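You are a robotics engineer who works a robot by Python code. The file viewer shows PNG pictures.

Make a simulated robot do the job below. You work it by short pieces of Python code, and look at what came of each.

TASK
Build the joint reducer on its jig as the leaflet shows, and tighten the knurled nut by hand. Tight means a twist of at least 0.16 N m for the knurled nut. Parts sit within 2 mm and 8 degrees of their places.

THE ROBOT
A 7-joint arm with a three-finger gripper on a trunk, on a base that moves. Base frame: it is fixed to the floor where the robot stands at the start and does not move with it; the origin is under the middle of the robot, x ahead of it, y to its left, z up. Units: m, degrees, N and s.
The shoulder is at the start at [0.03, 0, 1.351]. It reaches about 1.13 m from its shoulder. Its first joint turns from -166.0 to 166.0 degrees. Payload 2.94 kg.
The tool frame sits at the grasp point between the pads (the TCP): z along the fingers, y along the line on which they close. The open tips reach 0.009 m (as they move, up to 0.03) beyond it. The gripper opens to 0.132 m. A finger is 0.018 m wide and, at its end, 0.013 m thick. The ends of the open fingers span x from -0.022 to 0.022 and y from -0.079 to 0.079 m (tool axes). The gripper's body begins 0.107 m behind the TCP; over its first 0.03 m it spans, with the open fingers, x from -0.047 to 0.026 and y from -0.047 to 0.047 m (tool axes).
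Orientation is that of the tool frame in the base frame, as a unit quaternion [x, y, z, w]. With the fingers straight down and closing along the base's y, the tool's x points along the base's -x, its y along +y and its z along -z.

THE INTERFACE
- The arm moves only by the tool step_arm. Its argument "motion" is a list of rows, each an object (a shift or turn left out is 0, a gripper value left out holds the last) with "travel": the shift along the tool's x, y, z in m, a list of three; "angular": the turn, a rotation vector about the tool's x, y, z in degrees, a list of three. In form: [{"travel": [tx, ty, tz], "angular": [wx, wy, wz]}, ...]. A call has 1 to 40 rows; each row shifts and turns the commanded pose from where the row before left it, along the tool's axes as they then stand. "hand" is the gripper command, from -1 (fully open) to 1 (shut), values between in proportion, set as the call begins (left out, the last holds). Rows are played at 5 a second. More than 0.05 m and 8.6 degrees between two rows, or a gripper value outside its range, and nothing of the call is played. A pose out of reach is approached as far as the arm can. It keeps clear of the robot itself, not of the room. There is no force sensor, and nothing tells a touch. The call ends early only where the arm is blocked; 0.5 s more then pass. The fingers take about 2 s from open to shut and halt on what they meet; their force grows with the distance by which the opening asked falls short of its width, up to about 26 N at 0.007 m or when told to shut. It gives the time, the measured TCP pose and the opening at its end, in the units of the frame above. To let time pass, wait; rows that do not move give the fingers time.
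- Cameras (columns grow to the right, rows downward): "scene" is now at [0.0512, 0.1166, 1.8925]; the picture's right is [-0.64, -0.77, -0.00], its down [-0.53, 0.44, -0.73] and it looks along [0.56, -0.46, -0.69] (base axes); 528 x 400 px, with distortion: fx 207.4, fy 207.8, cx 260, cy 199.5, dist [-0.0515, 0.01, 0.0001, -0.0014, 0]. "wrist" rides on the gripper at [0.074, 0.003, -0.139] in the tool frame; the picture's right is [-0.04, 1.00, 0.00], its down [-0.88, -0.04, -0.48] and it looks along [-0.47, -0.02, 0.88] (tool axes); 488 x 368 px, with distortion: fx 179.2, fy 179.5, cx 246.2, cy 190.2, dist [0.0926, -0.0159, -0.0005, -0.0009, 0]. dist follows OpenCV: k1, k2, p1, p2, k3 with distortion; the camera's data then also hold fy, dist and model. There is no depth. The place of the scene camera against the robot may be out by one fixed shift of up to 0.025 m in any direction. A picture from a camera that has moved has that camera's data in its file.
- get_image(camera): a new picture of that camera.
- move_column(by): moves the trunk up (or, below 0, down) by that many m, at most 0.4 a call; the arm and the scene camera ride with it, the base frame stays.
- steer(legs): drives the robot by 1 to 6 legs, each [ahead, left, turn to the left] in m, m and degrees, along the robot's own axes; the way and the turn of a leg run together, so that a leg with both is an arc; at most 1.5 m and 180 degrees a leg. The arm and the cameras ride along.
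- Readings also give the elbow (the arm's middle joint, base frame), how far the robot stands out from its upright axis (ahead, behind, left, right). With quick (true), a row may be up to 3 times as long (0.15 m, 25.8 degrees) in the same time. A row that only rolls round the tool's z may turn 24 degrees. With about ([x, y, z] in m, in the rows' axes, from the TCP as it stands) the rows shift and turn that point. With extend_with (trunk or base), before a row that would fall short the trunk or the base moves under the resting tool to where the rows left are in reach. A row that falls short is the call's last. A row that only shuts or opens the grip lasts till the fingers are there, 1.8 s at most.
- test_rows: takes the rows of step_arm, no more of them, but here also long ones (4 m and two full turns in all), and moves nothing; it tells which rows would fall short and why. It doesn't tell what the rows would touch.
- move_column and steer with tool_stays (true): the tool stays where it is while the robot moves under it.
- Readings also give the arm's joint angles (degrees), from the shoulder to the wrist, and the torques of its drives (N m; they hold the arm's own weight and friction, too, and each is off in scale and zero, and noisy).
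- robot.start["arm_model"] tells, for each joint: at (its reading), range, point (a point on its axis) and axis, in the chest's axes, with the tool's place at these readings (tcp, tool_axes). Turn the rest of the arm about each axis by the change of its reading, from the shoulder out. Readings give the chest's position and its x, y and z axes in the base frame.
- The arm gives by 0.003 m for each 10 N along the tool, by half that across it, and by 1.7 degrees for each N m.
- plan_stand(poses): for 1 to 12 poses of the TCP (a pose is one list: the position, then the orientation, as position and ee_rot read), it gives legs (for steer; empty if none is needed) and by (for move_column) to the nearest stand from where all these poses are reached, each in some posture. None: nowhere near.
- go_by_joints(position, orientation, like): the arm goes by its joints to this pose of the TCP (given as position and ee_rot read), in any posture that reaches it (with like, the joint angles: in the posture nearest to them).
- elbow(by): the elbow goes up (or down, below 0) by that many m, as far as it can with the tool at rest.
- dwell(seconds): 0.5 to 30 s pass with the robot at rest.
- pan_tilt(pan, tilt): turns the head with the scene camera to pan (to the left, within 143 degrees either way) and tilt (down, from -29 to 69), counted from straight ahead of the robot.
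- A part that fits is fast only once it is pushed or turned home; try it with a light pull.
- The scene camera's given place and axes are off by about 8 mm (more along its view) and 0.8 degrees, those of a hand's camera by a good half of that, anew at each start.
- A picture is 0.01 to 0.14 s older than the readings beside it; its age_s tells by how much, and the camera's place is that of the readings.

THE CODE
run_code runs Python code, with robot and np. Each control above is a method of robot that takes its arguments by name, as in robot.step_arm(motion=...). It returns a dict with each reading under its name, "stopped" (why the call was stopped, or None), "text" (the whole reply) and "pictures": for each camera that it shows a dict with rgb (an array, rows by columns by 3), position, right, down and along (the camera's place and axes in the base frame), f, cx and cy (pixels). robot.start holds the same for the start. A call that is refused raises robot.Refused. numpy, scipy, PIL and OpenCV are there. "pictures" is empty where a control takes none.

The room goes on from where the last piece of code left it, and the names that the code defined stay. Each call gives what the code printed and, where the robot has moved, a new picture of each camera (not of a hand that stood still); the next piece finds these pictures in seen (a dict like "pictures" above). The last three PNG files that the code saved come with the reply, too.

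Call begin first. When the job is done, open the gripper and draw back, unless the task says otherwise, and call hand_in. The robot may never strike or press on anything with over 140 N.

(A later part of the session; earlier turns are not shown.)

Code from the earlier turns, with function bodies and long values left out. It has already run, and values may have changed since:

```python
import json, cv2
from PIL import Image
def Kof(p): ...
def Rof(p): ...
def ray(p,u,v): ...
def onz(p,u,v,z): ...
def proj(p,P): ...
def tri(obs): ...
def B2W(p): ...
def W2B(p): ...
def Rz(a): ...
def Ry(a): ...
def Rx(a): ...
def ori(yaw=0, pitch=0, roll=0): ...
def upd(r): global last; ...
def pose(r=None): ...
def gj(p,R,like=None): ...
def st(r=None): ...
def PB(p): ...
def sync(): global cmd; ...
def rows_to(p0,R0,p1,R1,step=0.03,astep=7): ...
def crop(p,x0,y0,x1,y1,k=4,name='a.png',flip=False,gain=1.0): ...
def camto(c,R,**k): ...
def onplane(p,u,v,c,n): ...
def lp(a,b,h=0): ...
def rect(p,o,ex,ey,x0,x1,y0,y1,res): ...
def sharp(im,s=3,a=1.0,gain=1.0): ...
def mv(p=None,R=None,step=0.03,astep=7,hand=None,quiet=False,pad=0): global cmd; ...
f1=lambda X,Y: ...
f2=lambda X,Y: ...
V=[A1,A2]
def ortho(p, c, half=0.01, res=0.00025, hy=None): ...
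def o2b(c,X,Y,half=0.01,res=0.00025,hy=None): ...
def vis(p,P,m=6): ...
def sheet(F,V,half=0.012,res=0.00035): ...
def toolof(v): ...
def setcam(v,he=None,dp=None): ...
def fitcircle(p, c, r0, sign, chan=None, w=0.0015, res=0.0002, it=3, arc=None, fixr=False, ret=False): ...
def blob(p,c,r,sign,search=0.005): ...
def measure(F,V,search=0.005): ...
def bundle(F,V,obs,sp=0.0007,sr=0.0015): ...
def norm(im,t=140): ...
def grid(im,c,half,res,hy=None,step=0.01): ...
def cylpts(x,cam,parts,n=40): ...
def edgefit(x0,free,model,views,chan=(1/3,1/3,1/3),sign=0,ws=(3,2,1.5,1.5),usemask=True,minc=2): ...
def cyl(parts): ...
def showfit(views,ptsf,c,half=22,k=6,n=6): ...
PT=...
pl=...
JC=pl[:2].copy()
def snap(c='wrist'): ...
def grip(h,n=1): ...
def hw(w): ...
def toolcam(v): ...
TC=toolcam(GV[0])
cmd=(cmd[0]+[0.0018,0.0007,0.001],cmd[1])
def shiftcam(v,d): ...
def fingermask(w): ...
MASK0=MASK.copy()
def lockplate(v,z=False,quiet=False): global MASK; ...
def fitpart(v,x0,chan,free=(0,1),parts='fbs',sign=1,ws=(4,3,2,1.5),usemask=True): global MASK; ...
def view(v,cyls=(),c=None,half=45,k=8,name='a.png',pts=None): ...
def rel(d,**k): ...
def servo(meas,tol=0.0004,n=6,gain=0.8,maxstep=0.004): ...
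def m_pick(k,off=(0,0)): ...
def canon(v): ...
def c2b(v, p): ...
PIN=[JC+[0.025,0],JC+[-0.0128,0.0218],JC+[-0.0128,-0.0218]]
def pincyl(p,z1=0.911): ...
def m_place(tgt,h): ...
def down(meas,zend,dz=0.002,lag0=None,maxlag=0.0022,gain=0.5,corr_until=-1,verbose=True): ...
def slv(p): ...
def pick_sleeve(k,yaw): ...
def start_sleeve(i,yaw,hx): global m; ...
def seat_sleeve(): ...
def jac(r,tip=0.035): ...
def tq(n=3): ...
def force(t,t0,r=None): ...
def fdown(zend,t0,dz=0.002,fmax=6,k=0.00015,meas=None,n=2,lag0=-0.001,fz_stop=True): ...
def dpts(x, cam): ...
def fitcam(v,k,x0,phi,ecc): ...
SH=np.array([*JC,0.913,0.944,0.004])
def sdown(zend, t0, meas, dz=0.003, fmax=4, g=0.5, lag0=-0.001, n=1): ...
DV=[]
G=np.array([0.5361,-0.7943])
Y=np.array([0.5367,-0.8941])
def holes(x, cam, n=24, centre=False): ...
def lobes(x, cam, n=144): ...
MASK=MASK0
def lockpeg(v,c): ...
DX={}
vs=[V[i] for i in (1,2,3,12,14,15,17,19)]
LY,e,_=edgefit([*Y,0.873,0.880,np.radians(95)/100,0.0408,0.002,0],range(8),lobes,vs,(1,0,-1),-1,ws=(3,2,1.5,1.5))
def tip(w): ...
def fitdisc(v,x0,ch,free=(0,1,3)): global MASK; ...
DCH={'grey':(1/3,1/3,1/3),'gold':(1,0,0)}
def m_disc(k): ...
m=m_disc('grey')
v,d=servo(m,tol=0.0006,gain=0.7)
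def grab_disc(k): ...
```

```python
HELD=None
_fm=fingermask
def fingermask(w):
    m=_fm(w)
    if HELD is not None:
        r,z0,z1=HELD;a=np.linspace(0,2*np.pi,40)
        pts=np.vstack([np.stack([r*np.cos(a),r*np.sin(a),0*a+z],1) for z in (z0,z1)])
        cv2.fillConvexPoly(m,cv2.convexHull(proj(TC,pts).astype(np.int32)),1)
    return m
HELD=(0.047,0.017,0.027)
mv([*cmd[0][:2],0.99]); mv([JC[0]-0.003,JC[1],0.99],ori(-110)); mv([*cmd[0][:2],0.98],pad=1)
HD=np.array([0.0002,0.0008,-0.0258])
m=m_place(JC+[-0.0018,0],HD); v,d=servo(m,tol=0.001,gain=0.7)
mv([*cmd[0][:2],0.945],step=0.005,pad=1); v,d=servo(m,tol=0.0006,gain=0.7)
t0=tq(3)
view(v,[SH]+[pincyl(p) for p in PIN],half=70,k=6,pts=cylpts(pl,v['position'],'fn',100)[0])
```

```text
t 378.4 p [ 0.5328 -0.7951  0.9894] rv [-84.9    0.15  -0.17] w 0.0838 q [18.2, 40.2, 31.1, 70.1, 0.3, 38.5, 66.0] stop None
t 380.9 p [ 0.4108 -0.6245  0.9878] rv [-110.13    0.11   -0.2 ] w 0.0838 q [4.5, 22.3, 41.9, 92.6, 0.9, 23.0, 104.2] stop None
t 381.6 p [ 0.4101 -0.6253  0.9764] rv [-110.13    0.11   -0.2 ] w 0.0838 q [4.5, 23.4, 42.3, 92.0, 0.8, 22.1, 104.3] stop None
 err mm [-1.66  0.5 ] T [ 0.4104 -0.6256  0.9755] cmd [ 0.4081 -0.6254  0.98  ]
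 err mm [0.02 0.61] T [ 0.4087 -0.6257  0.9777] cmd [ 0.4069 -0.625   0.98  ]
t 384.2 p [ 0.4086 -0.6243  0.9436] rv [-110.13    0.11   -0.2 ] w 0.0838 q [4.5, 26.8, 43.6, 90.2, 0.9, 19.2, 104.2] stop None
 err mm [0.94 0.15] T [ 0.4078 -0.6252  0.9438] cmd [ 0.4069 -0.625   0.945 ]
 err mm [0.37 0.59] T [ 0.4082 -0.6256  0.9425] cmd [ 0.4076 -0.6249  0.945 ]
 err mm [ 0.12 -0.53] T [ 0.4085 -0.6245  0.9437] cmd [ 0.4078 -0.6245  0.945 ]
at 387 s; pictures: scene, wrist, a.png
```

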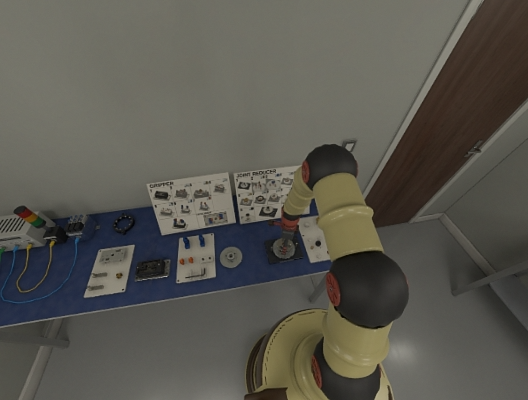

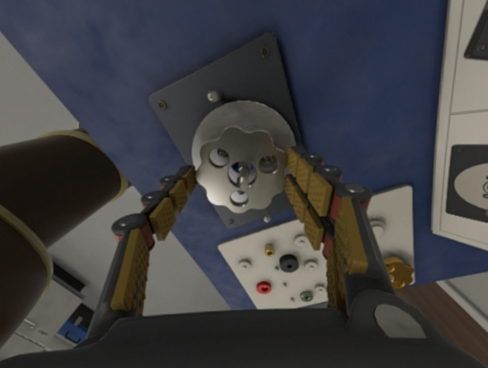

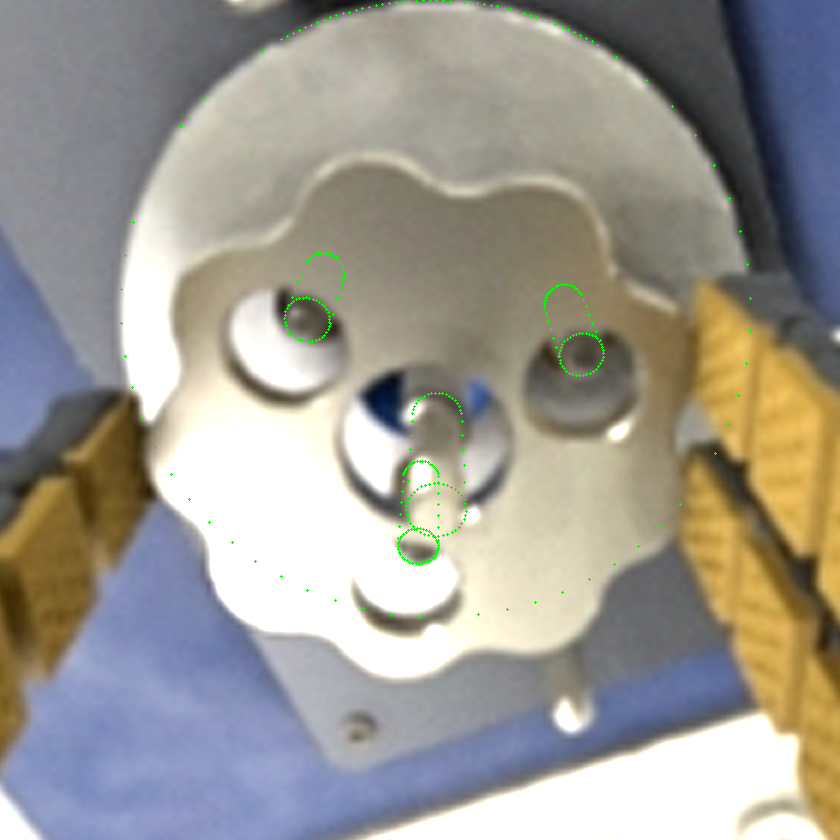

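```python
m=m_place(JC+[-0.0015,0],HD)
v,ok=sdown(0.922,t0,m,dz=0.003)
if ok:
    m=m_place(JC+[-0.0025,0],HD)
    v,ok=sdown(0.907,t0,m,dz=0.0012,n=2,fmax=5)
view(v,[SH]+[pincyl(p) for p in PIN],half=70,k=6,pts=cylpts(pl,v['position'],'fn',100)[0])
```

```text
z 0.9450 lag -0.3 F [-0.1 -0.7 -0.2] err [ 0.6 -0.6] t7 0.27 w 0.0838
z 0.9420 lag -1.3 F [ 0.2 -0.2 -0.3] err [-0.2  0.4] t7 0.25 w 0.0838
z 0.9390 lag -0.4 F [ 0.4 -0.7  0.1] err [-0.1  0.1] t7 0.30 w 0.0838
z 0.9360 lag 0.1 F [-0.1 -0.8  0.4] err [0.1 0.3] t7 0.34 w 0.0838
z 0.9330 lag -1.7 F [-0.1  0.3 -0.5] err [-0.2 -0.9] t7 0.26 w 0.0838
z 0.9300 lag -1.3 F [-0.1 -0.5  0.3] err [0.3 0.2] t7 0.24 w 0.0838
z 0.9270 lag -1.4 F [ 0.3 -0.4 -1.8] err [-0.2 -0.2] t7 0.36 w 0.0838
z 0.9240 lag -0.6 F [ 0.3 -0.1  0.1] err [-0.1  0.2] t7 0.30 w 0.0838
z 0.9220 lag -0.5 F [ 0.2 -0.6 -1.3] err [-0.1  0.5] t7 0.34 w 0.0838
z 0.9220 lag -0.5 F [ 0.3 -0.1 -0.8] err [-1.1  0.4] t7 0.35 w 0.0838
z 0.9208 lag -0.8 F [-0.2 -0.4  0.6] err [-0.1  0.6] t7 0.30 w 0.0838
z 0.9196 lag -1.1 F [0.2 0.2 0.3] err [-0.1 -0.1] t7 0.35 w 0.0838
z 0.9184 lag -0.2 F [ 0.4  0.  -0.5] err [0.  0.2] t7 0.29 w 0.0838
z 0.9172 lag 0.5 F [ 0.3 -0.5 -0.4] err [-0.1 -0.5] t7 0.24 w 0.0838
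z 0.9160 lag -0.4 F [-1.6 -1.5  0.1] err [-0.1 -0.4] t7 0.38 w 0.0838
z 0.9148 lag -1.3 F [-0.1 -0.1  0.7] err [ 0.  -0.2] t7 0.26 w 0.0838
z 0.9136 lag -0.9 F [ 0.3 -0.5 -0.8] err [0.2 0.1] t7 0.30 w 0.0838
z 0.9124 lag -1.1 F [0.3 0.6 0.3] err [0.4 0.2] t7 0.16 w 0.0838
z 0.9112 lag -0.7 F [-1.8  1.2  1.4] err [-0.   0.2] t7 0.23 w 0.0838
z 0.9100 lag 0.9 F [-0.1  0.8  3.5] err [-0.6 -0.1] t7 0.29 w 0.0838
z 0.9088 lag 0.7 F [-1.   0.3  7.2] err [ 0.1 -0.2] t7 0.53 w 0.0838
CONTACT
at 414 s; pictures: scene, wrist, a.png
```

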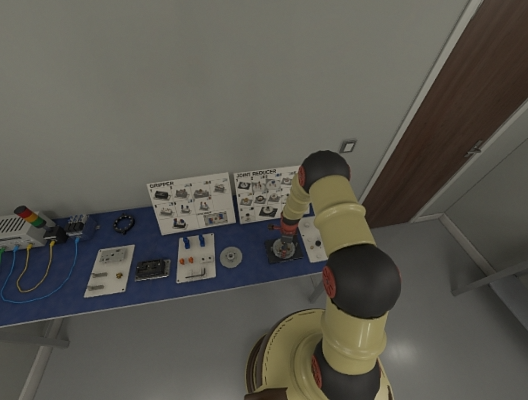

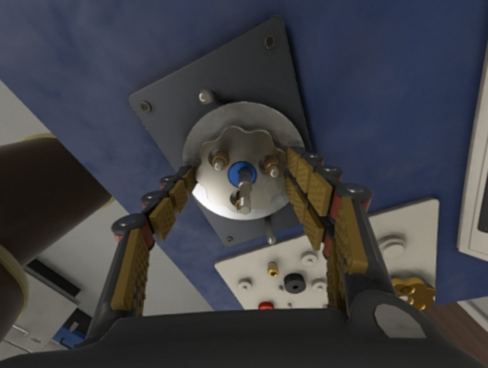

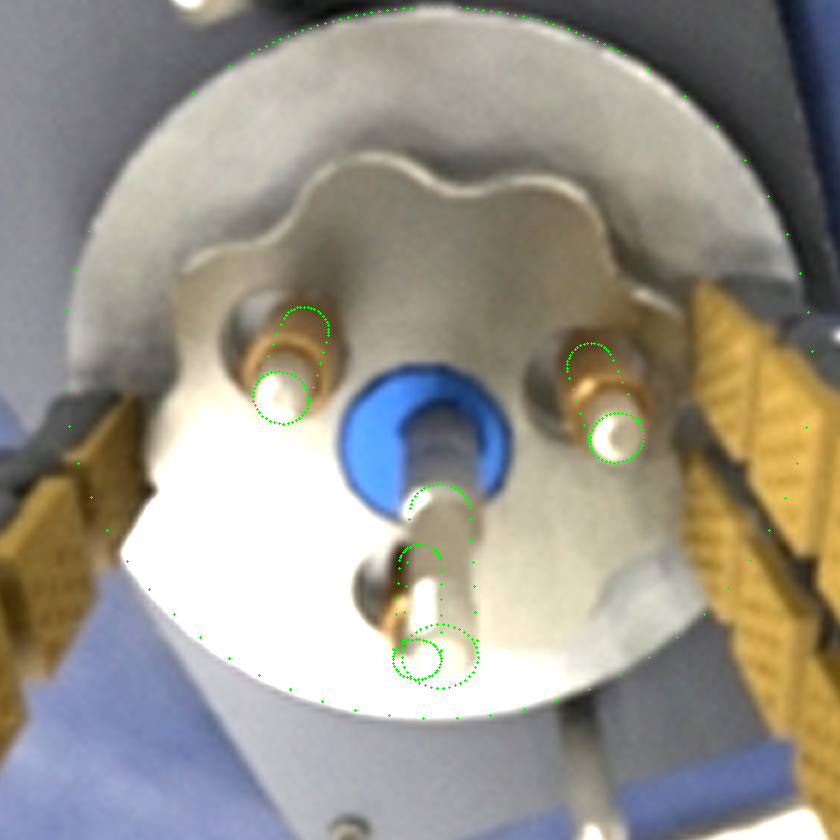

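```python
rel([0,0,0.001],quiet=True)
grip(hw(0.094),2); HELD=None
mv([*cmd[0][:2],0.93],step=0.005); mv([*cmd[0][:2],1.0],step=0.015,pad=1)
v=snap(); lockplate(v)
LG=np.array([JC[0]-0.0025,JC[1],0.884,0.8905,0,0.0402,0.0023,-0.0002])
view(v,pts=lobes(LG,v['position'])[0],c=[*JC,0.89],half=45,name='b.png')
grip(hw(0.033))
mv([*PT['red'][:2],1.0],ori(0),astep=8); mv([*PT['red'][:2],0.96],ori(104.5),astep=8); mv([*PT['red'][:2],0.912],step=0.015,pad=1)
m=m_pick('red',(0,0.0002)); v,d=servo(m,tol=0.0006,gain=0.7)
mv([*cmd[0][:2],0.907],step=0.003,pad=1); t0=tq(2); v,d=servo(m,tol=0.0006,gain=0.7)
view(v,[m.x],half=40)
```

```text
t 416.6 p [ 0.4084 -0.6249  0.9285] rv [-110.13    0.1     0.05] w 0.0944 q [4.5, 28.5, 44.1, 89.1, 0.7, 17.9, 104.4] stop None
t 418.2 p [ 0.407  -0.6243  0.997 ] rv [-110.13    0.05   -0.1 ] w 0.0944 q [4.5, 20.9, 41.7, 93.6, 0.5, 23.4, 104.5] stop None
lock [ 0.6443 -1.8256  0.    ] 0.11 80
t 423.6 p [ 0.3491 -0.8619  0.9981] rv [-0.06  0.1  -0.13] w 0.0338 q [31.5, 23.1, 40.5, 90.7, 0.0, 25.4, -32.0] stop None
t 426.8 p [ 0.3513 -0.8595  0.9563] rv [104.58  -0.16  -0.  ] w 0.0338 q [31.4, 27.4, 41.9, 88.1, 0.3, 22.5, -136.7] stop None
t 427.9 p [ 0.3515 -0.8594  0.9085] rv [104.42  -0.08   0.08] w 0.0338 q [31.4, 32.8, 43.3, 84.8, 0.4, 19.0, -136.6] stop None
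 err mm [-0.96 -0.11] T [ 0.3512 -0.8608  0.9098] cmd [ 0.3496 -0.8605  0.912 ]
 err mm [-0.53  0.34] T [ 0.3495 -0.8601  0.9106] cmd [ 0.349  -0.8606  0.912 ]
 err mm [-0.42  0.3 ] T [ 0.3494 -0.86    0.9106] cmd [ 0.3486 -0.8603  0.912 ]
t 429.8 p [ 0.3499 -0.86    0.9043] rv [104.42  -0.08   0.08] w 0.0338 q [31.4, 33.2, 43.4, 84.6, 0.4, 18.6, -136.7] stop None
 err mm [-0.21 -0.68] T [ 0.3489 -0.8596  0.9044] cmd [ 0.3486 -0.8603  0.907 ]
 err mm [-0.21  0.3 ] T [ 0.3478 -0.8603  0.9049] cmd [ 0.3484 -0.8608  0.907 ]
at 431 s; pictures: scene, wrist, b.png, a.png
```

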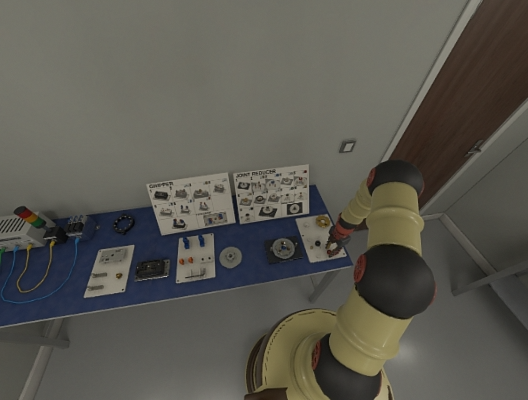

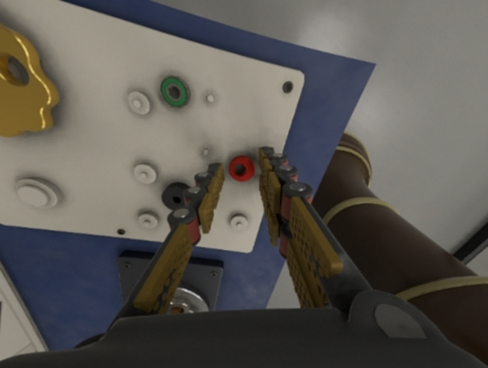

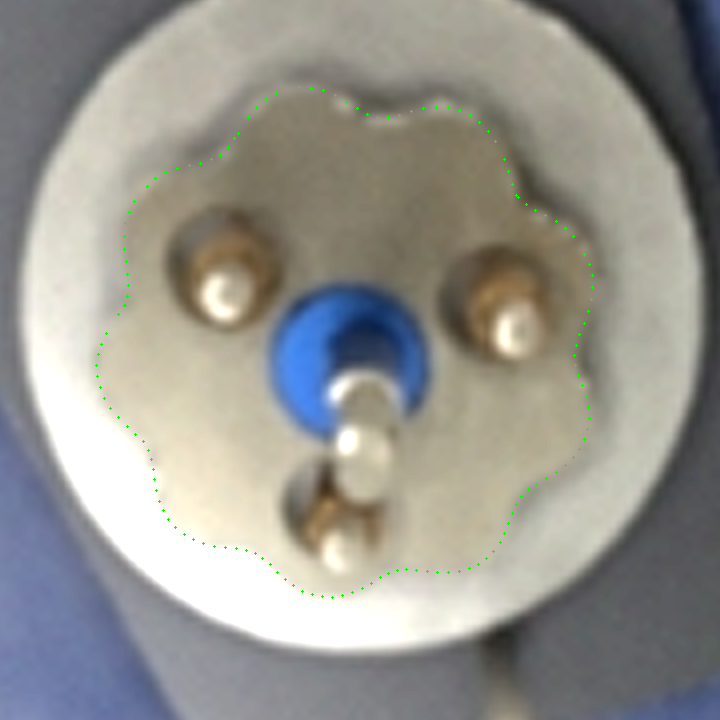

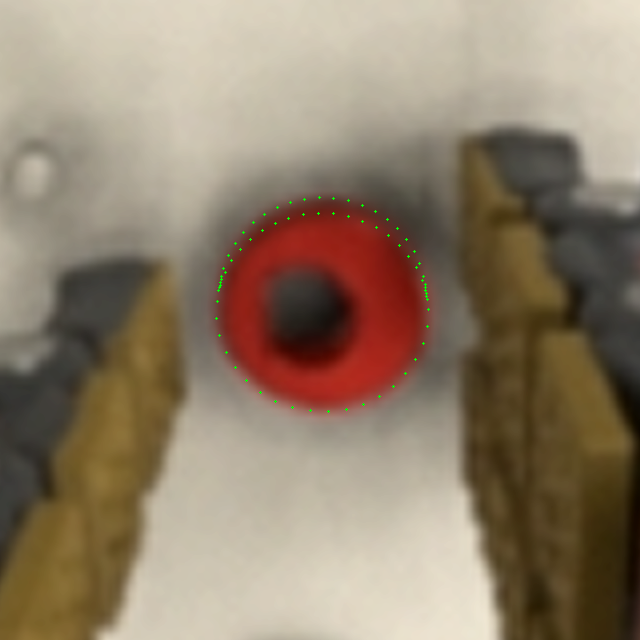

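```python
v,ok=fdown(0.9008,t0,dz=0.0025,fmax=3,meas=m,n=1)
v,d=servo(m,tol=0.0006,gain=0.7)
zs=[v['T'][0][2],v['tool'][0][2]]
print(grip(hw(0.019),3)); upd(robot.dwell(seconds=0.5)); v0=snap(); zs+=[v0['T'][0][2],v0['tool'][0][2]]; z=np.mean(zs); print(zs,force(tq(2),t0))
rel([0,0,0.02],step=0.01,pad=1)
vc=canon(snap())
hx,e,n=fitpart(vc,[0,0.001,0.8675-z,0.8735-z,0.0129],(0,1,0),parts='fb',ws=(2,1.5,1.5));print(hx,e,n)
Image.fromarray(np.hstack([view(v0,name=None,half=40),view(vc,[hx],name=None,half=40)])).save('a.png')
Image.fromarray(norm(ortho(vc,[0,0,hx[3]],0.02,0.00005),130)).save('b.png')
```

```text
z 0.9070 lag -0.8 F [0.2 0.2 0.1] err [-0.2  0.2] t7 0.30 w 0.0338
z 0.9045 lag -1.4 F [ 0.  -0.1  1.6] err [-0.2  0.4] t7 0.36 w 0.0338
z 0.9020 lag -2.1 F [ 0.4 -0.1  0.2] err [-0.4  0.7] t7 0.29 w 0.0338
end z 0.9008 lag -1.8 F [0.4 0.1 0.6]
 err mm [-0.67  0.32] T [ 0.3502 -0.8622  0.898 ] cmd [ 0.3484 -0.8608  0.9008]
 err mm [0.04 0.12] T [ 0.3494 -0.8618  0.899 ] cmd [ 0.348  -0.8606  0.9008]
0.0251
[np.float64(0.8989697046635274), np.float64(0.8982), np.float64(0.898293638947039), np.float64(0.8979)] [ 0.1093 -0.0448 -0.2395]
t 439.6 p [ 0.3492 -0.8593  0.9185] rv [104.26  -0.33   0.16] w 0.0251 q [31.6, 31.8, 43.0, 85.4, 0.5, 19.9, -136.9] stop None
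[-0.0004  0.0005 -0.0308 -0.0248  0.0129] 0.1540880014266089 25
at 440 s; pictures: scene, wrist, a.png, b.png
```

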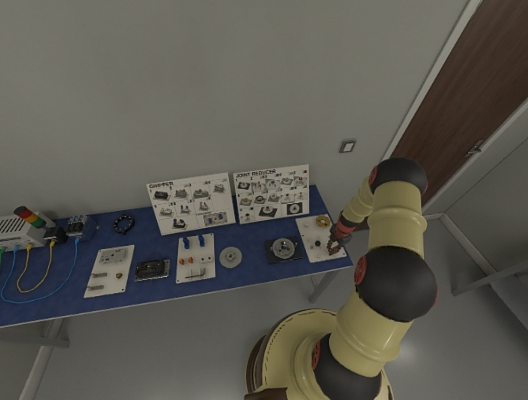

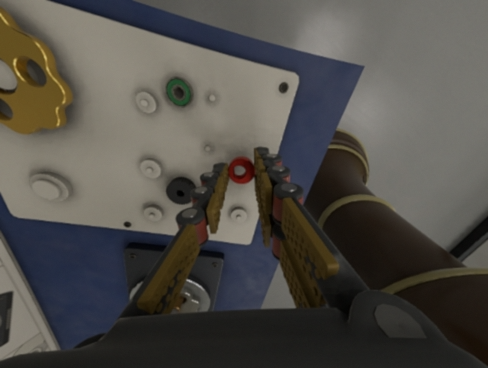

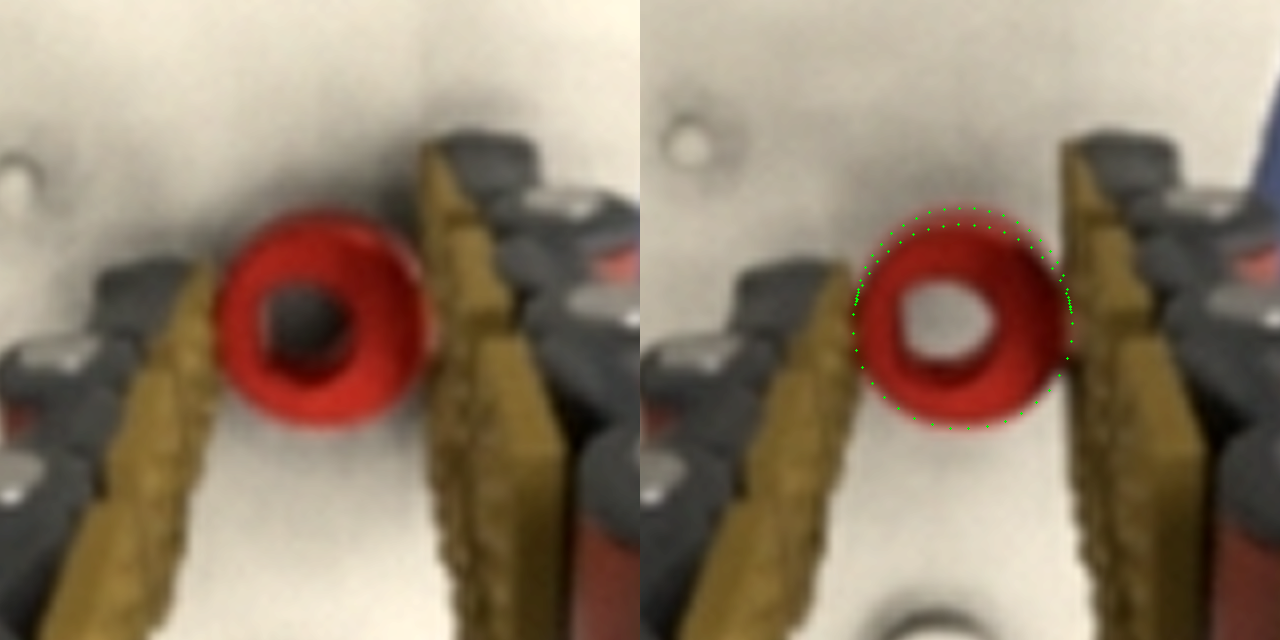

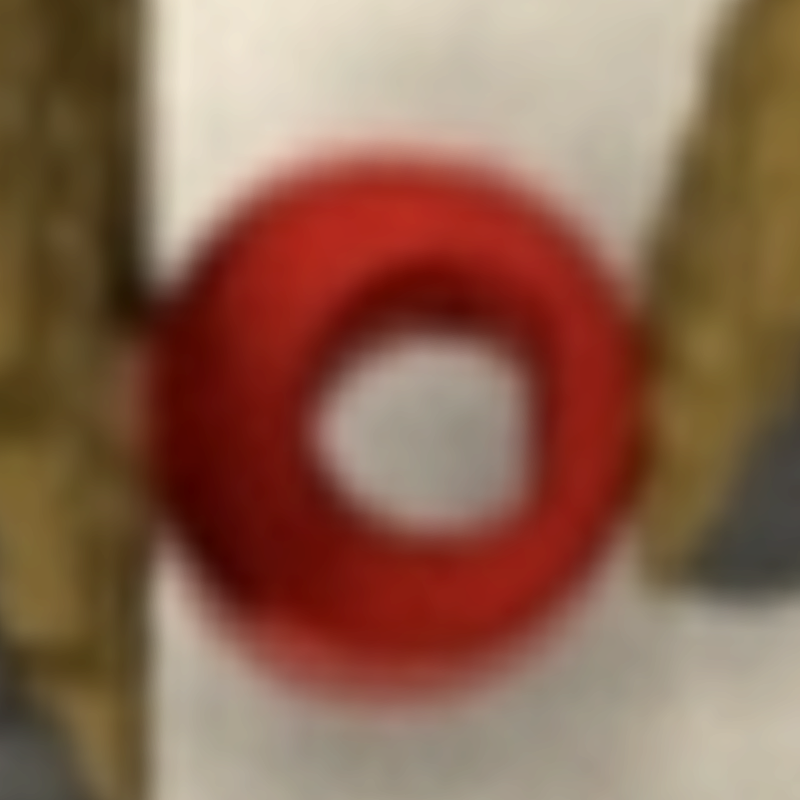

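```python
HR=np.array([-0.0001,-0.0020,-0.0318])
mv([*cmd[0][:2],1.0]); mv([0.38,-0.75,1.0],ori(0),astep=8); mv([JC[0]+0.002,JC[1],1.0],ori(-90),astep=8); mv([*cmd[0][:2],0.985],step=0.01,pad=1)
m=m_place(JC,HR); v,d=servo(m,tol=0.0005,gain=0.7)
t0=tq(3)
v,ok=sdown(0.952,t0,m)
if ok: v,ok=sdown(0.9365,t0,m,dz=0.0012,n=2,fmax=3.5)
view(v,[SH])
```

```text
t 440.7 p [ 0.3508 -0.8604  0.9992] rv [104.26  -0.16  -0.  ] w 0.0251 q [31.4, 23.0, 40.6, 90.7, 0.3, 25.6, -136.5] stop None
t 444.0 p [ 0.3815 -0.7498  0.9981] rv [ 0.17  0.22 -0.14] w 0.0251 q [18.8, 21.0, 41.7, 93.4, -0.1, 23.8, -19.4] stop None
t 447.4 p [ 0.4154 -0.6248  0.998 ] rv [-89.86   0.23  -0.11] w 0.0251 q [4.5, 21.7, 41.2, 92.5, 0.6, 24.4, 84.3] stop None
t 448.4 p [ 0.4146 -0.6255  0.9841] rv [-89.95   0.16  -0.02] w 0.0251 q [4.6, 23.1, 41.8, 91.8, 0.5, 23.1, 84.3] stop None
 err mm [-1.79  1.51] T [ 0.415  -0.6271  0.9841] cmd [ 0.4131 -0.6254  0.985 ]
 err mm [-0.89  0.64] T [ 0.414  -0.6262  0.9827] cmd [ 0.4118 -0.6243  0.985 ]
 err mm [ 0.19 -0.65] T [ 0.4129 -0.6249  0.9826] cmd [ 0.4112 -0.6239  0.985 ]
 err mm [ 0.24 -0.39] T [ 0.4129 -0.6251  0.983 ] cmd [ 0.4113 -0.6243  0.985 ]
z 0.9850 lag -0.8 F [-0.3  0.2 -0.2] err [ 0.3 -0.4] t7 0.36 w 0.0251
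z 0.9820 lag -0.1 F [ 0.   0.1 -0.1] err [ 0.2 -0.3] t7 0.20 w 0.0251
z 0.9790 lag -1.2 F [ 0.1  0.3 -0.4] err [0.3 0.2] t7 0.32 w 0.0251
z 0.9760 lag -1.3 F [ 0.  -1.8 -0.4] err [0.5 0.5] t7 0.25 w 0.0251
z 0.9730 lag -0.7 F [-0.  -0.7 -0. ] err [0.4 0.8] t7 0.22 w 0.0251
z 0.9700 lag -0.5 F [ 0.3  0.1 -0. ] err [-0.5  0.4] t7 0.44 w 0.0251
z 0.9670 lag -0.3 F [-0.  -0.1  0.1] err [-0.7 -0.5] t7 0.38 w 0.0251
z 0.9640 lag -1.2 F [ 0.4 -0.2 -0.9] err [0.  0.4] t7 0.17 w 0.0251
z 0.9610 lag -0.0 F [-0.2  0.3  0.7] err [0.1 0.8] t7 0.30 w 0.0251
z 0.9580 lag -0.8 F [ 0.3 -0.1 -0.3] err [-0.1  0.3] t7 0.33 w 0.0251
z 0.9550 lag -1.2 F [ 0.4  0.1 -0.2] err [1.  0.3] t7 0.23 w 0.0251
z 0.9520 lag -1.1 F [ 0.2 -0.1 -0.1] err [0.  0.1] t7 0.29 w 0.0251
z 0.9520 lag -1.1 F [ 0.4 -0.1 -0.8] err [0.1 0.2] t7 0.29 w 0.0251
z 0.9508 lag -1.2 F [ 0.1 -0.3 -0.2] err [ 0.2 -0.4] t7 0.40 w 0.0251
z 0.9496 lag -0.8 F [ 0.6 -0.6  2.4] err [0.  0.3] t7 0.33 w 0.0251
z 0.9484 lag -0.0 F [ 0.5 -2.   3.2] err [-0.   0.3] t7 0.19 w 0.0251
z 0.9472 lag -1.8 F [-2.1 -0.1 -1.1] err [-0.   0.4] t7 0.25 w 0.0251
z 0.9460 lag -0.9 F [-1.1 -1.4  0.8] err [-0.   0.3] t7 0.31 w 0.0251
z 0.9448 lag -1.0 F [-1.1 -2.5  1.5] err [0.  0.5] t7 0.27 w 0.0251
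z 0.9436 lag -0.3 F [-1.9 -2.4  3.8] err [-0.   0.6] t7 0.31 w 0.0251
CONTACT
at 476 s; pictures: scene, wrist, a.png
```

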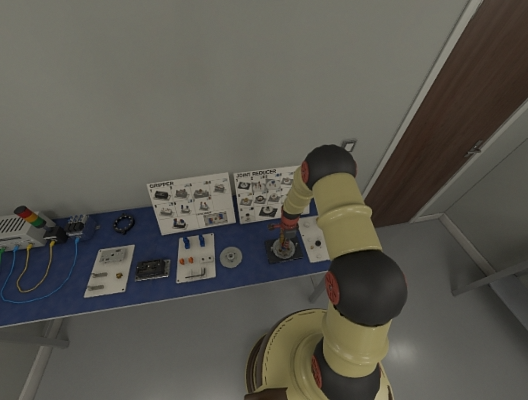

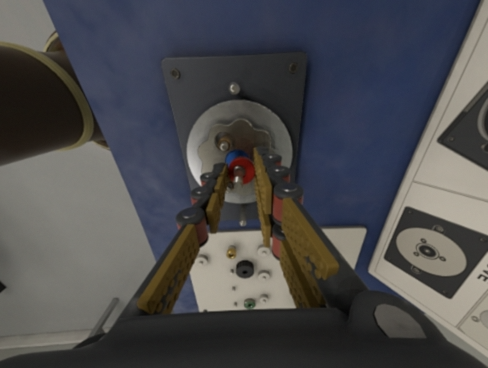

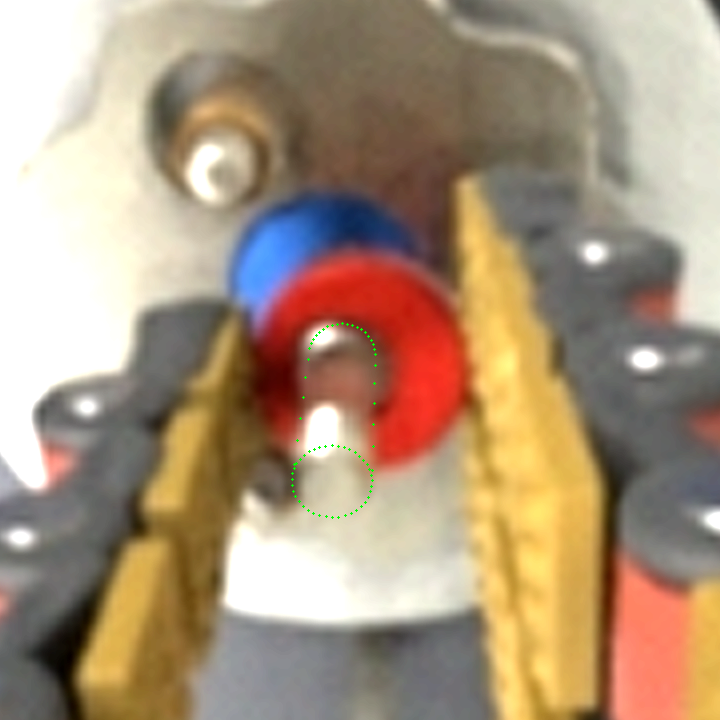

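```python
rel([-0.0004,-0.0005,0],quiet=True,pad=1)
v,ok=fdown(0.937,t0,dz=0.001,fmax=4.5,meas=m,n=2)
view(v,[SH])
```

```text
z 0.9436 lag -0.6 F [-1.5 -0.3  2.9] err [-0.   0.6] t7 0.24 w 0.0251
z 0.9426 lag -0.2 F [-0.8 -2.6  4. ] err [0.1 0.6] t7 0.34 w 0.0251
z 0.9416 lag -0.2 F [-0.6 -0.4  5.1] err [0.1 0.6] t7 0.21 w 0.0251
CONTACT
at 481 s; pictures: scene, wrist, a.png
```

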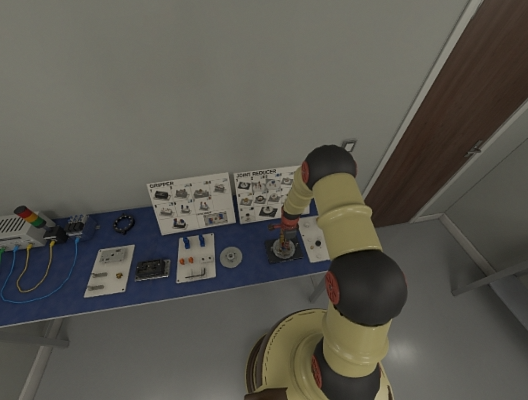

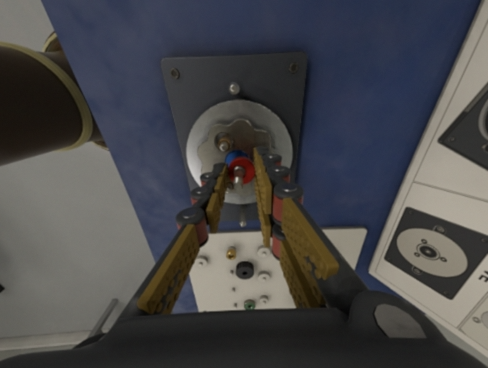

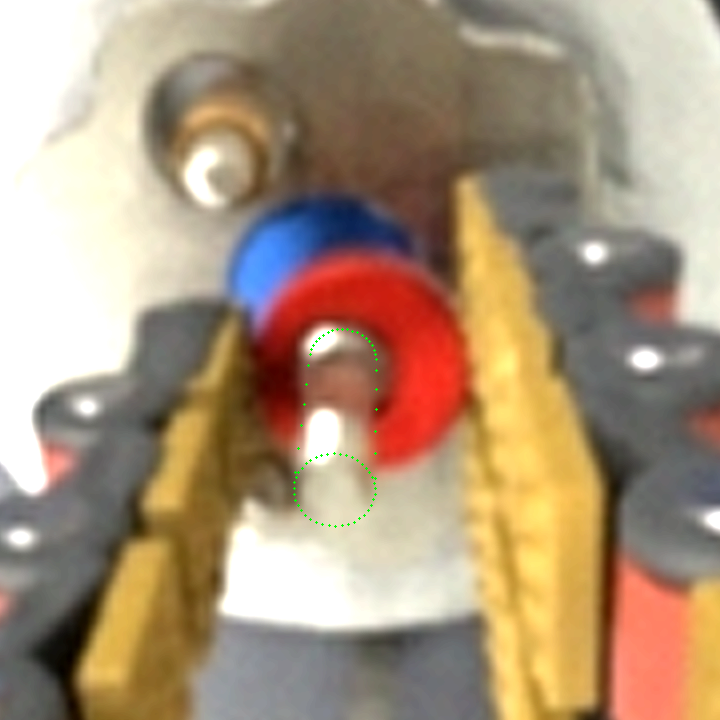

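```python
rel([0,0,0.0007],quiet=True)
grip(hw(0.031),2); upd(robot.dwell(seconds=0.5))
mv([*cmd[0][:2],0.952],step=0.004); mv([*cmd[0][:2],1.0],step=0.015)
grip(hw(0.096))
JV=[]
for p,yaw in [([0.411,-0.63,0.99],-90),([0.38,-0.625,0.99],0),([0.41,-0.64,0.99],80)]:
    mv(p,ori(yaw),astep=8,pad=1); v=snap(); lockplate(v); JV.append(v)
xr=np.array([JC[0]+0.0025,JC[1],0.892,0.898,0.0129])
x,e,_=edgefit(xr,[0,1,3],cyl('f'),JV,(1,-1,0),-1,usemask=False);print(x,x[:2]-JC,e)
Image.fromarray(np.hstack([view(v,[xr],c=[*JC,0.89],half=28,k=8,name=None) for v in JV])).save('a.png')
```

```text
t 483.6 p [ 0.4127 -0.6247  0.9497] rv [-89.86   0.14  -0.18] w 0.0314 q [4.6, 26.7, 43.1, 89.7, 0.7, 20.4, 84.1] stop None
t 484.9 p [ 0.4131 -0.624   0.9959] rv [-89.86   0.14  -0.18] w 0.0314 q [4.4, 21.7, 41.4, 92.7, 0.5, 24.2, 84.4] stop None
t 487.1 p [ 0.4137 -0.6301  0.9882] rv [-89.86   0.     0.  ] w 0.0963 q [5.0, 22.6, 41.8, 92.1, 0.2, 23.2, 84.1] stop None
lock [ 0.0408 -1.1737  0.    ] 0.11 80
t 490.0 p [ 0.3816 -0.6251  0.9869] rv [ 0.06  0.33 -0.15] w 0.0963 q [4.6, 19.5, 43.5, 96.2, -0.3, 20.7, -5.0] stop None
lock [ 0.2983 -0.8399  0.    ] 0.19 80
t 492.4 p [ 0.4126 -0.6395  0.9867] rv [79.8   0.03  0.16] w 0.0963 q [6.1, 22.7, 41.7, 92.1, 0.2, 23.4, -86.7] stop None
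lock [0.2422 0.9962 0.    ] 0.1 80
[ 0.4133 -0.6255  0.892   0.8982  0.0129] [ 0.0022 -0.0001] 0.20053803463003736
at 492 s; pictures: scene, wrist, a.png
```

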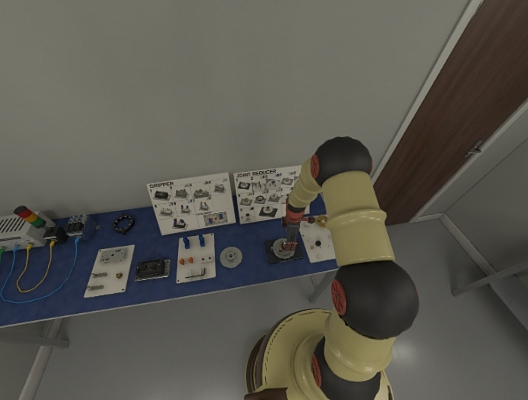

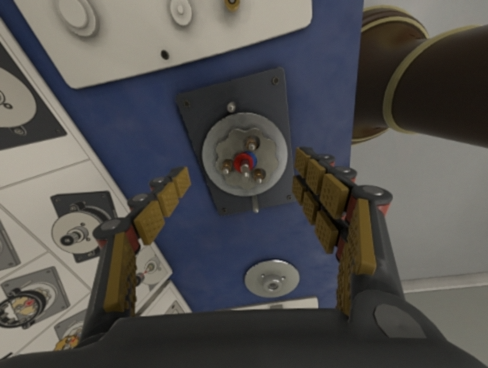

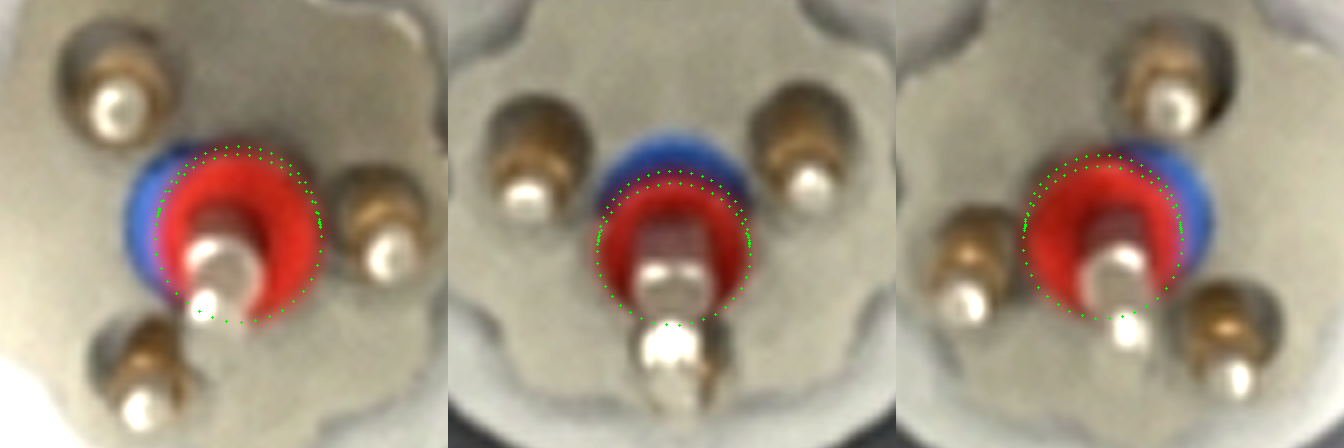

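```python
mv([0.45,-0.78,1.0],ori(0),astep=8)
mv([Y[0]-0.0015,Y[1],0.96],ori(-94.8),astep=8); mv([*cmd[0][:2],0.915],step=0.015,pad=1)
m=m_disc('gold'); v,d=servo(m,tol=0.0006,gain=0.7); print(np.degrees(m.x[3]*100),m.e)
assert np.linalg.norm(d)<0.0015 and m.e<0.4 and abs(np.degrees(m.x[3]*100)-75.2)<1.5
def grab_disc(k,zc):
    mv([*cmd[0][:2],zc],step=0.005,pad=1); v,d=servo(m,tol=0.0006,gain=0.7); t0=tq(2)
    zs=[v['T'][0][2],v['tool'][0][2]]
    print(grip(hw(0.074),3)); upd(robot.dwell(seconds=0.5)); v0=snap(); zs+=[v0['T'][0][2],v0['tool'][0][2]]; z=np.mean(zs); print(zs,force(tq(2),t0))
    a=np.degrees(m.x[3]*100)-np.degrees(np.arctan2(-cmd[1][1,0],-cmd[1][0,0]))
    h0,e=fitdisc(canon(v0),[0,0.0015,DX[k][2]-z,np.radians(a)/100,*DX[k][4:]],DCH[k]);print('down',h0,np.degrees(h0[3]*100),e)
    rel([0,0,0.012],step=0.003); rel([0,0,0.02],step=0.01,pad=1); print(force(tq(2),t0))
    vc=canon(snap())
    h,e=fitdisc(vc,h0,(-1,0,1) if k=='gold' else DCH[k]);print('up',h,np.degrees(h[3]*100),e)
    Image.fromarray(np.hstack([view(canon(v0),pts=holes(h0,0,centre=True)[0],half=65,k=5,name=None),view(vc,pts=holes(h0,0,centre=True)[0],half=65,k=5,name=None)])).save('a.png')
    return h0
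hd=grab_disc('gold',0.9035)
```

```text
t 495.4 p [ 0.452  -0.7801  0.9976] rv [0.06 0.14 0.22] w 0.0963 q [19.4, 29.3, 36.9, 82.7, 0.6, 31.0, -20.5] stop None
t 498.3 p [ 0.5349 -0.8945  0.9585] rv [-95.18   0.04  -0.25] w 0.0963 q [25.7, 48.8, 28.1, 61.6, -0.1, 41.3, 69.1] stop None
t 499.5 p [ 0.5366 -0.8941  0.9126] rv [-95.02  -0.12  -0.23] w 0.0963 q [25.6, 53.2, 28.5, 59.2, -0.2, 38.9, 69.0] stop None
 err mm [-0.18 -0.65] T [ 0.5368 -0.8933  0.9135] cmd [ 0.5352 -0.8941  0.915 ]
 err mm [-1.01  0.7 ] T [ 0.5367 -0.8944  0.9123] cmd [ 0.5351 -0.8946  0.915 ]
 err mm [-0.38  0.3 ] T [ 0.5354 -0.8946  0.9121] cmd [ 0.5344 -0.8941  0.915 ]
75.18365666299363 0.2029782704021575
t 501.3 p [ 0.5364 -0.8947  0.9014] rv [-95.02  -0.12  -0.23] w 0.0963 q [25.7, 54.7, 28.3, 58.1, -0.2, 38.6, 69.0] stop None
 err mm [-1.34  0.46] T [ 0.5363 -0.8939  0.9009] cmd [ 0.5344 -0.8941  0.9035]
 err mm [ 0.42 -0.59] T [ 0.5356 -0.8941  0.9016] cmd [ 0.5334 -0.8937  0.9035]
 err mm [-0.12  0.41] T [ 0.5366 -0.8959  0.9015] cmd [ 0.5337 -0.8942  0.9035]
0.0839
[np.float64(0.9014862772093222), np.float64(0.9009), np.float64(0.9015296842742627), np.float64(0.9009)] [ 1.1034 -0.2427 -0.251 ]
down [-0.0004  0.0008 -0.0207  0.0297  0.0255  0.0085  0.013 ] 169.9200232823752 0.19926838197292948
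t 507.5 p [ 0.5365 -0.8945  0.9126] rv [-95.02  -0.12  -0.23] w 0.0839 q [25.7, 53.4, 28.4, 59.0, -0.1, 39.0, 68.8] stop None
t 508.2 p [ 0.5349 -0.894   0.9331] rv [-95.02  -0.12  -0.23] w 0.0839 q [25.7, 51.2, 28.4, 60.4, -0.1, 39.9, 68.8] stop None
[ 0.1582  0.3294 -3.1422]
up [-0.0004  0.0008 -0.0207  0.0297  0.0255  0.0085  0.013 ] 169.9200232823752 99
at 509 s; pictures: scene, wrist, a.png
```

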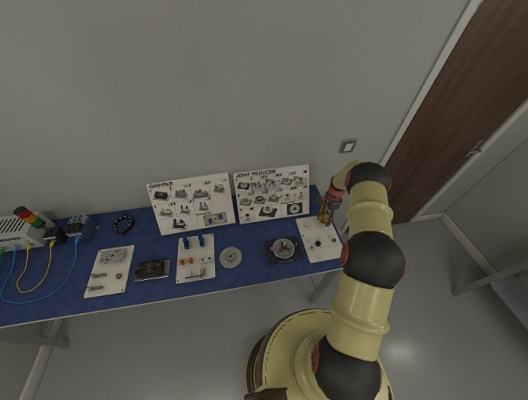

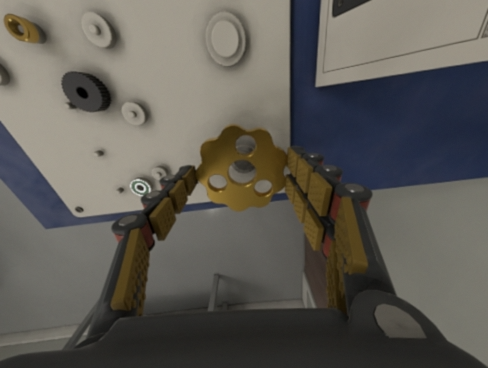

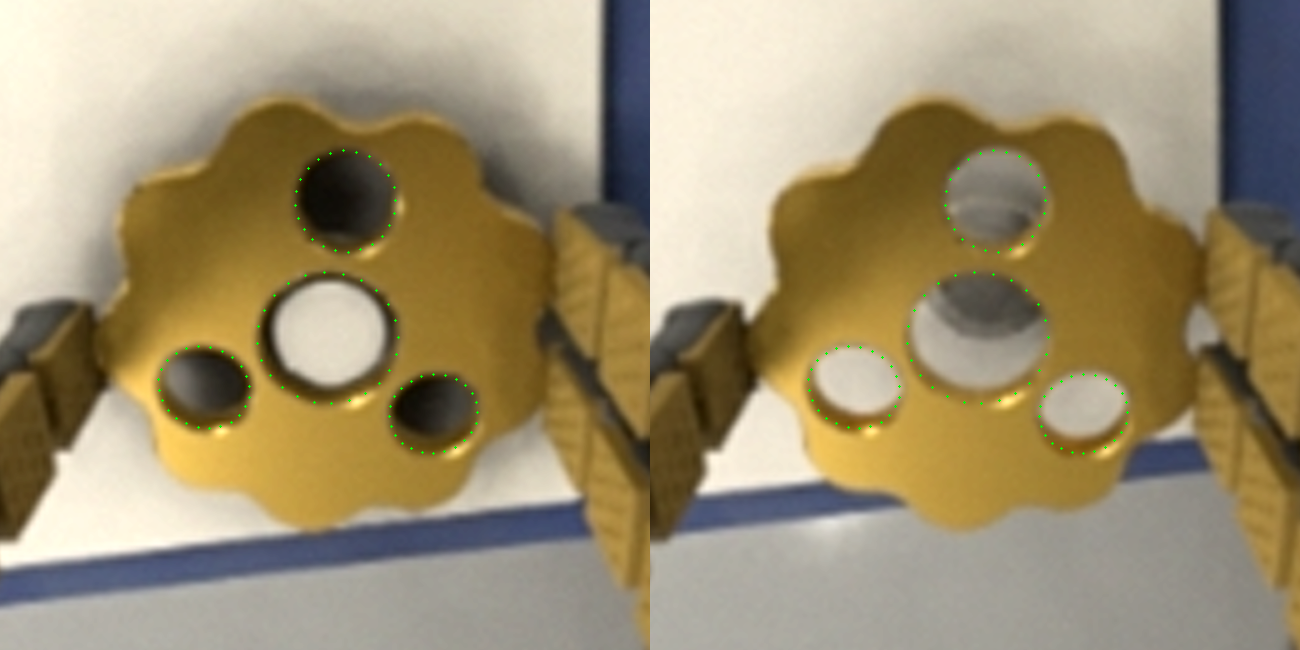

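```python
HELD=(0.047,0.019,0.029)
mv([*cmd[0][:2],0.995]); mv([JC[0]+0.001,JC[1],0.995],ori(-49.9),step=0.02); mv([*cmd[0][:2],0.983],pad=1)
HD=np.array([-0.0003,0.0008,-0.0278])
m=m_place(JC+[0.0015,0],HD); v,d=servo(m,tol=0.001,gain=0.7)
mv([*cmd[0][:2],0.947],step=0.005,pad=1); v,d=servo(m,tol=0.0006,gain=0.7)
t0=tq(3)
im0=view(v,[SH]+[pincyl(p) for p in PIN],half=65,k=5,pts=cylpts(pl,v['position'],'fn',100)[0],name=None)
v,ok=sdown(0.931,t0,m,dz=0.003)
if ok:
    m=m_place(JC+[0.0024,0],HD)
    v,ok=sdown(0.917,t0,m,dz=0.0012,n=2,fmax=5)
Image.fromarray(np.hstack([im0,view(v,[SH],half=65,k=5,name=None)])).save('a.png')
```

```text
t 510.0 p [ 0.5361 -0.8927  0.9915] rv [-95.02  -0.12  -0.23] w 0.0839 q [25.7, 45.7, 27.6, 63.2, -0.1, 43.3, 68.9] stop None
t 514.1 p [ 0.412  -0.6256  0.9939] rv [-50.13   0.1   -0.06] w 0.0839 q [4.4, 21.8, 41.7, 92.6, 0.1, 23.8, 45.0] stop None
t 515.1 p [ 0.413  -0.6248  0.9811] rv [-50.13   0.     0.  ] w 0.0839 q [4.4, 22.9, 42.2, 92.0, 0.1, 22.8, 45.1] stop None
 err mm [-0.04  0.03] T [ 0.4123 -0.6261  0.9828] cmd [ 0.4121 -0.6254  0.983 ]
t 517.2 p [ 0.4128 -0.625   0.9469] rv [-50.13   0.1   -0.06] w 0.0839 q [4.4, 26.9, 43.3, 89.5, 0.1, 20.1, 45.1] stop None
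 err mm [-1.18 -0.24] T [ 0.4134 -0.6259  0.9462] cmd [ 0.4121 -0.6254  0.947 ]
 err mm [-0.75  0.03] T [ 0.413  -0.6261  0.9458] cmd [ 0.4113 -0.6256  0.947 ]
 err mm [0.21 0.22] T [ 0.412  -0.6263  0.9452] cmd [ 0.4107 -0.6255  0.947 ]
z 0.9470 lag -0.5 F [ 0.   0.1 -0.4] err [0.3 0.2] t7 0.30 w 0.0839
z 0.9440 lag 0.3 F [ 0.2 -0.2  1.2] err [0.2 0.7] t7 0.29 w 0.0839
z 0.9410 lag -0.8 F [ 0.1 -0.1  0.4] err [-0.1 -0. ] t7 0.32 w 0.0839
z 0.9380 lag -1.0 F [ 0.3 -0.6 -0.2] err [-0.3 -0.2] t7 0.26 w 0.0839
z 0.9350 lag -0.7 F [ 0.2 -0.3 -0.1] err [-0.3  0.1] t7 0.35 w 0.0839
z 0.9320 lag 0.0 F [ 0.1 -0.3 -0.1] err [-0.4 -0.2] t7 0.13 w 0.0839
z 0.9310 lag 0.7 F [-0.  -0.5 -0.7] err [-0.4 -0.1] t7 0.27 w 0.0839
z 0.9310 lag 0.7 F [ 0.3 -0.1  0.4] err [ 0.5 -0.1] t7 0.25 w 0.0839
z 0.9298 lag -1.7 F [0.  0.1 0.4] err [ 0.6 -0.8] t7 0.30 w 0.0839
z 0.9286 lag -1.2 F [ 0.2  0.5 -0.8] err [0.7 0.5] t7 0.36 w 0.0839
z 0.9274 lag -0.2 F [ 0.1 -0.1 -0.1] err [ 0.6 -0.2] t7 0.29 w 0.0839
z 0.9262 lag -0.8 F [ 0.2  0.1 -0.7] err [-0.1  0.4] t7 0.25 w 0.0839
z 0.9250 lag -1.4 F [-0.2 -1.3 -0.3] err [ 0.1 -0.2] t7 0.24 w 0.0839
z 0.9238 lag -1.3 F [-0.3 -2.7  0.1] err [ 0.1 -0.2] t7 0.29 w 0.0839
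z 0.9226 lag -1.5 F [ 0.1 -0.2 -0.4] err [0.2 0.1] t7 0.28 w 0.0839
z 0.9214 lag -1.2 F [ 0.4  0.8 -1.2] err [0.5 0.5] t7 0.26 w 0.0839
z 0.9202 lag -1.3 F [-2.2  1.3  0.4] err [-0.1  0.2] t7 0.29 w 0.0839
z 0.9190 lag -0.2 F [-2.9  1.2  2.8] err [-0.2  0.2] t7 0.25 w 0.0839
z 0.9178 lag 1.0 F [-3.3 -1.7  6.9] err [-0.2  0.1] t7 0.27 w 0.0839
CONTACT
at 545 s; pictures: scene, wrist, a.png
```

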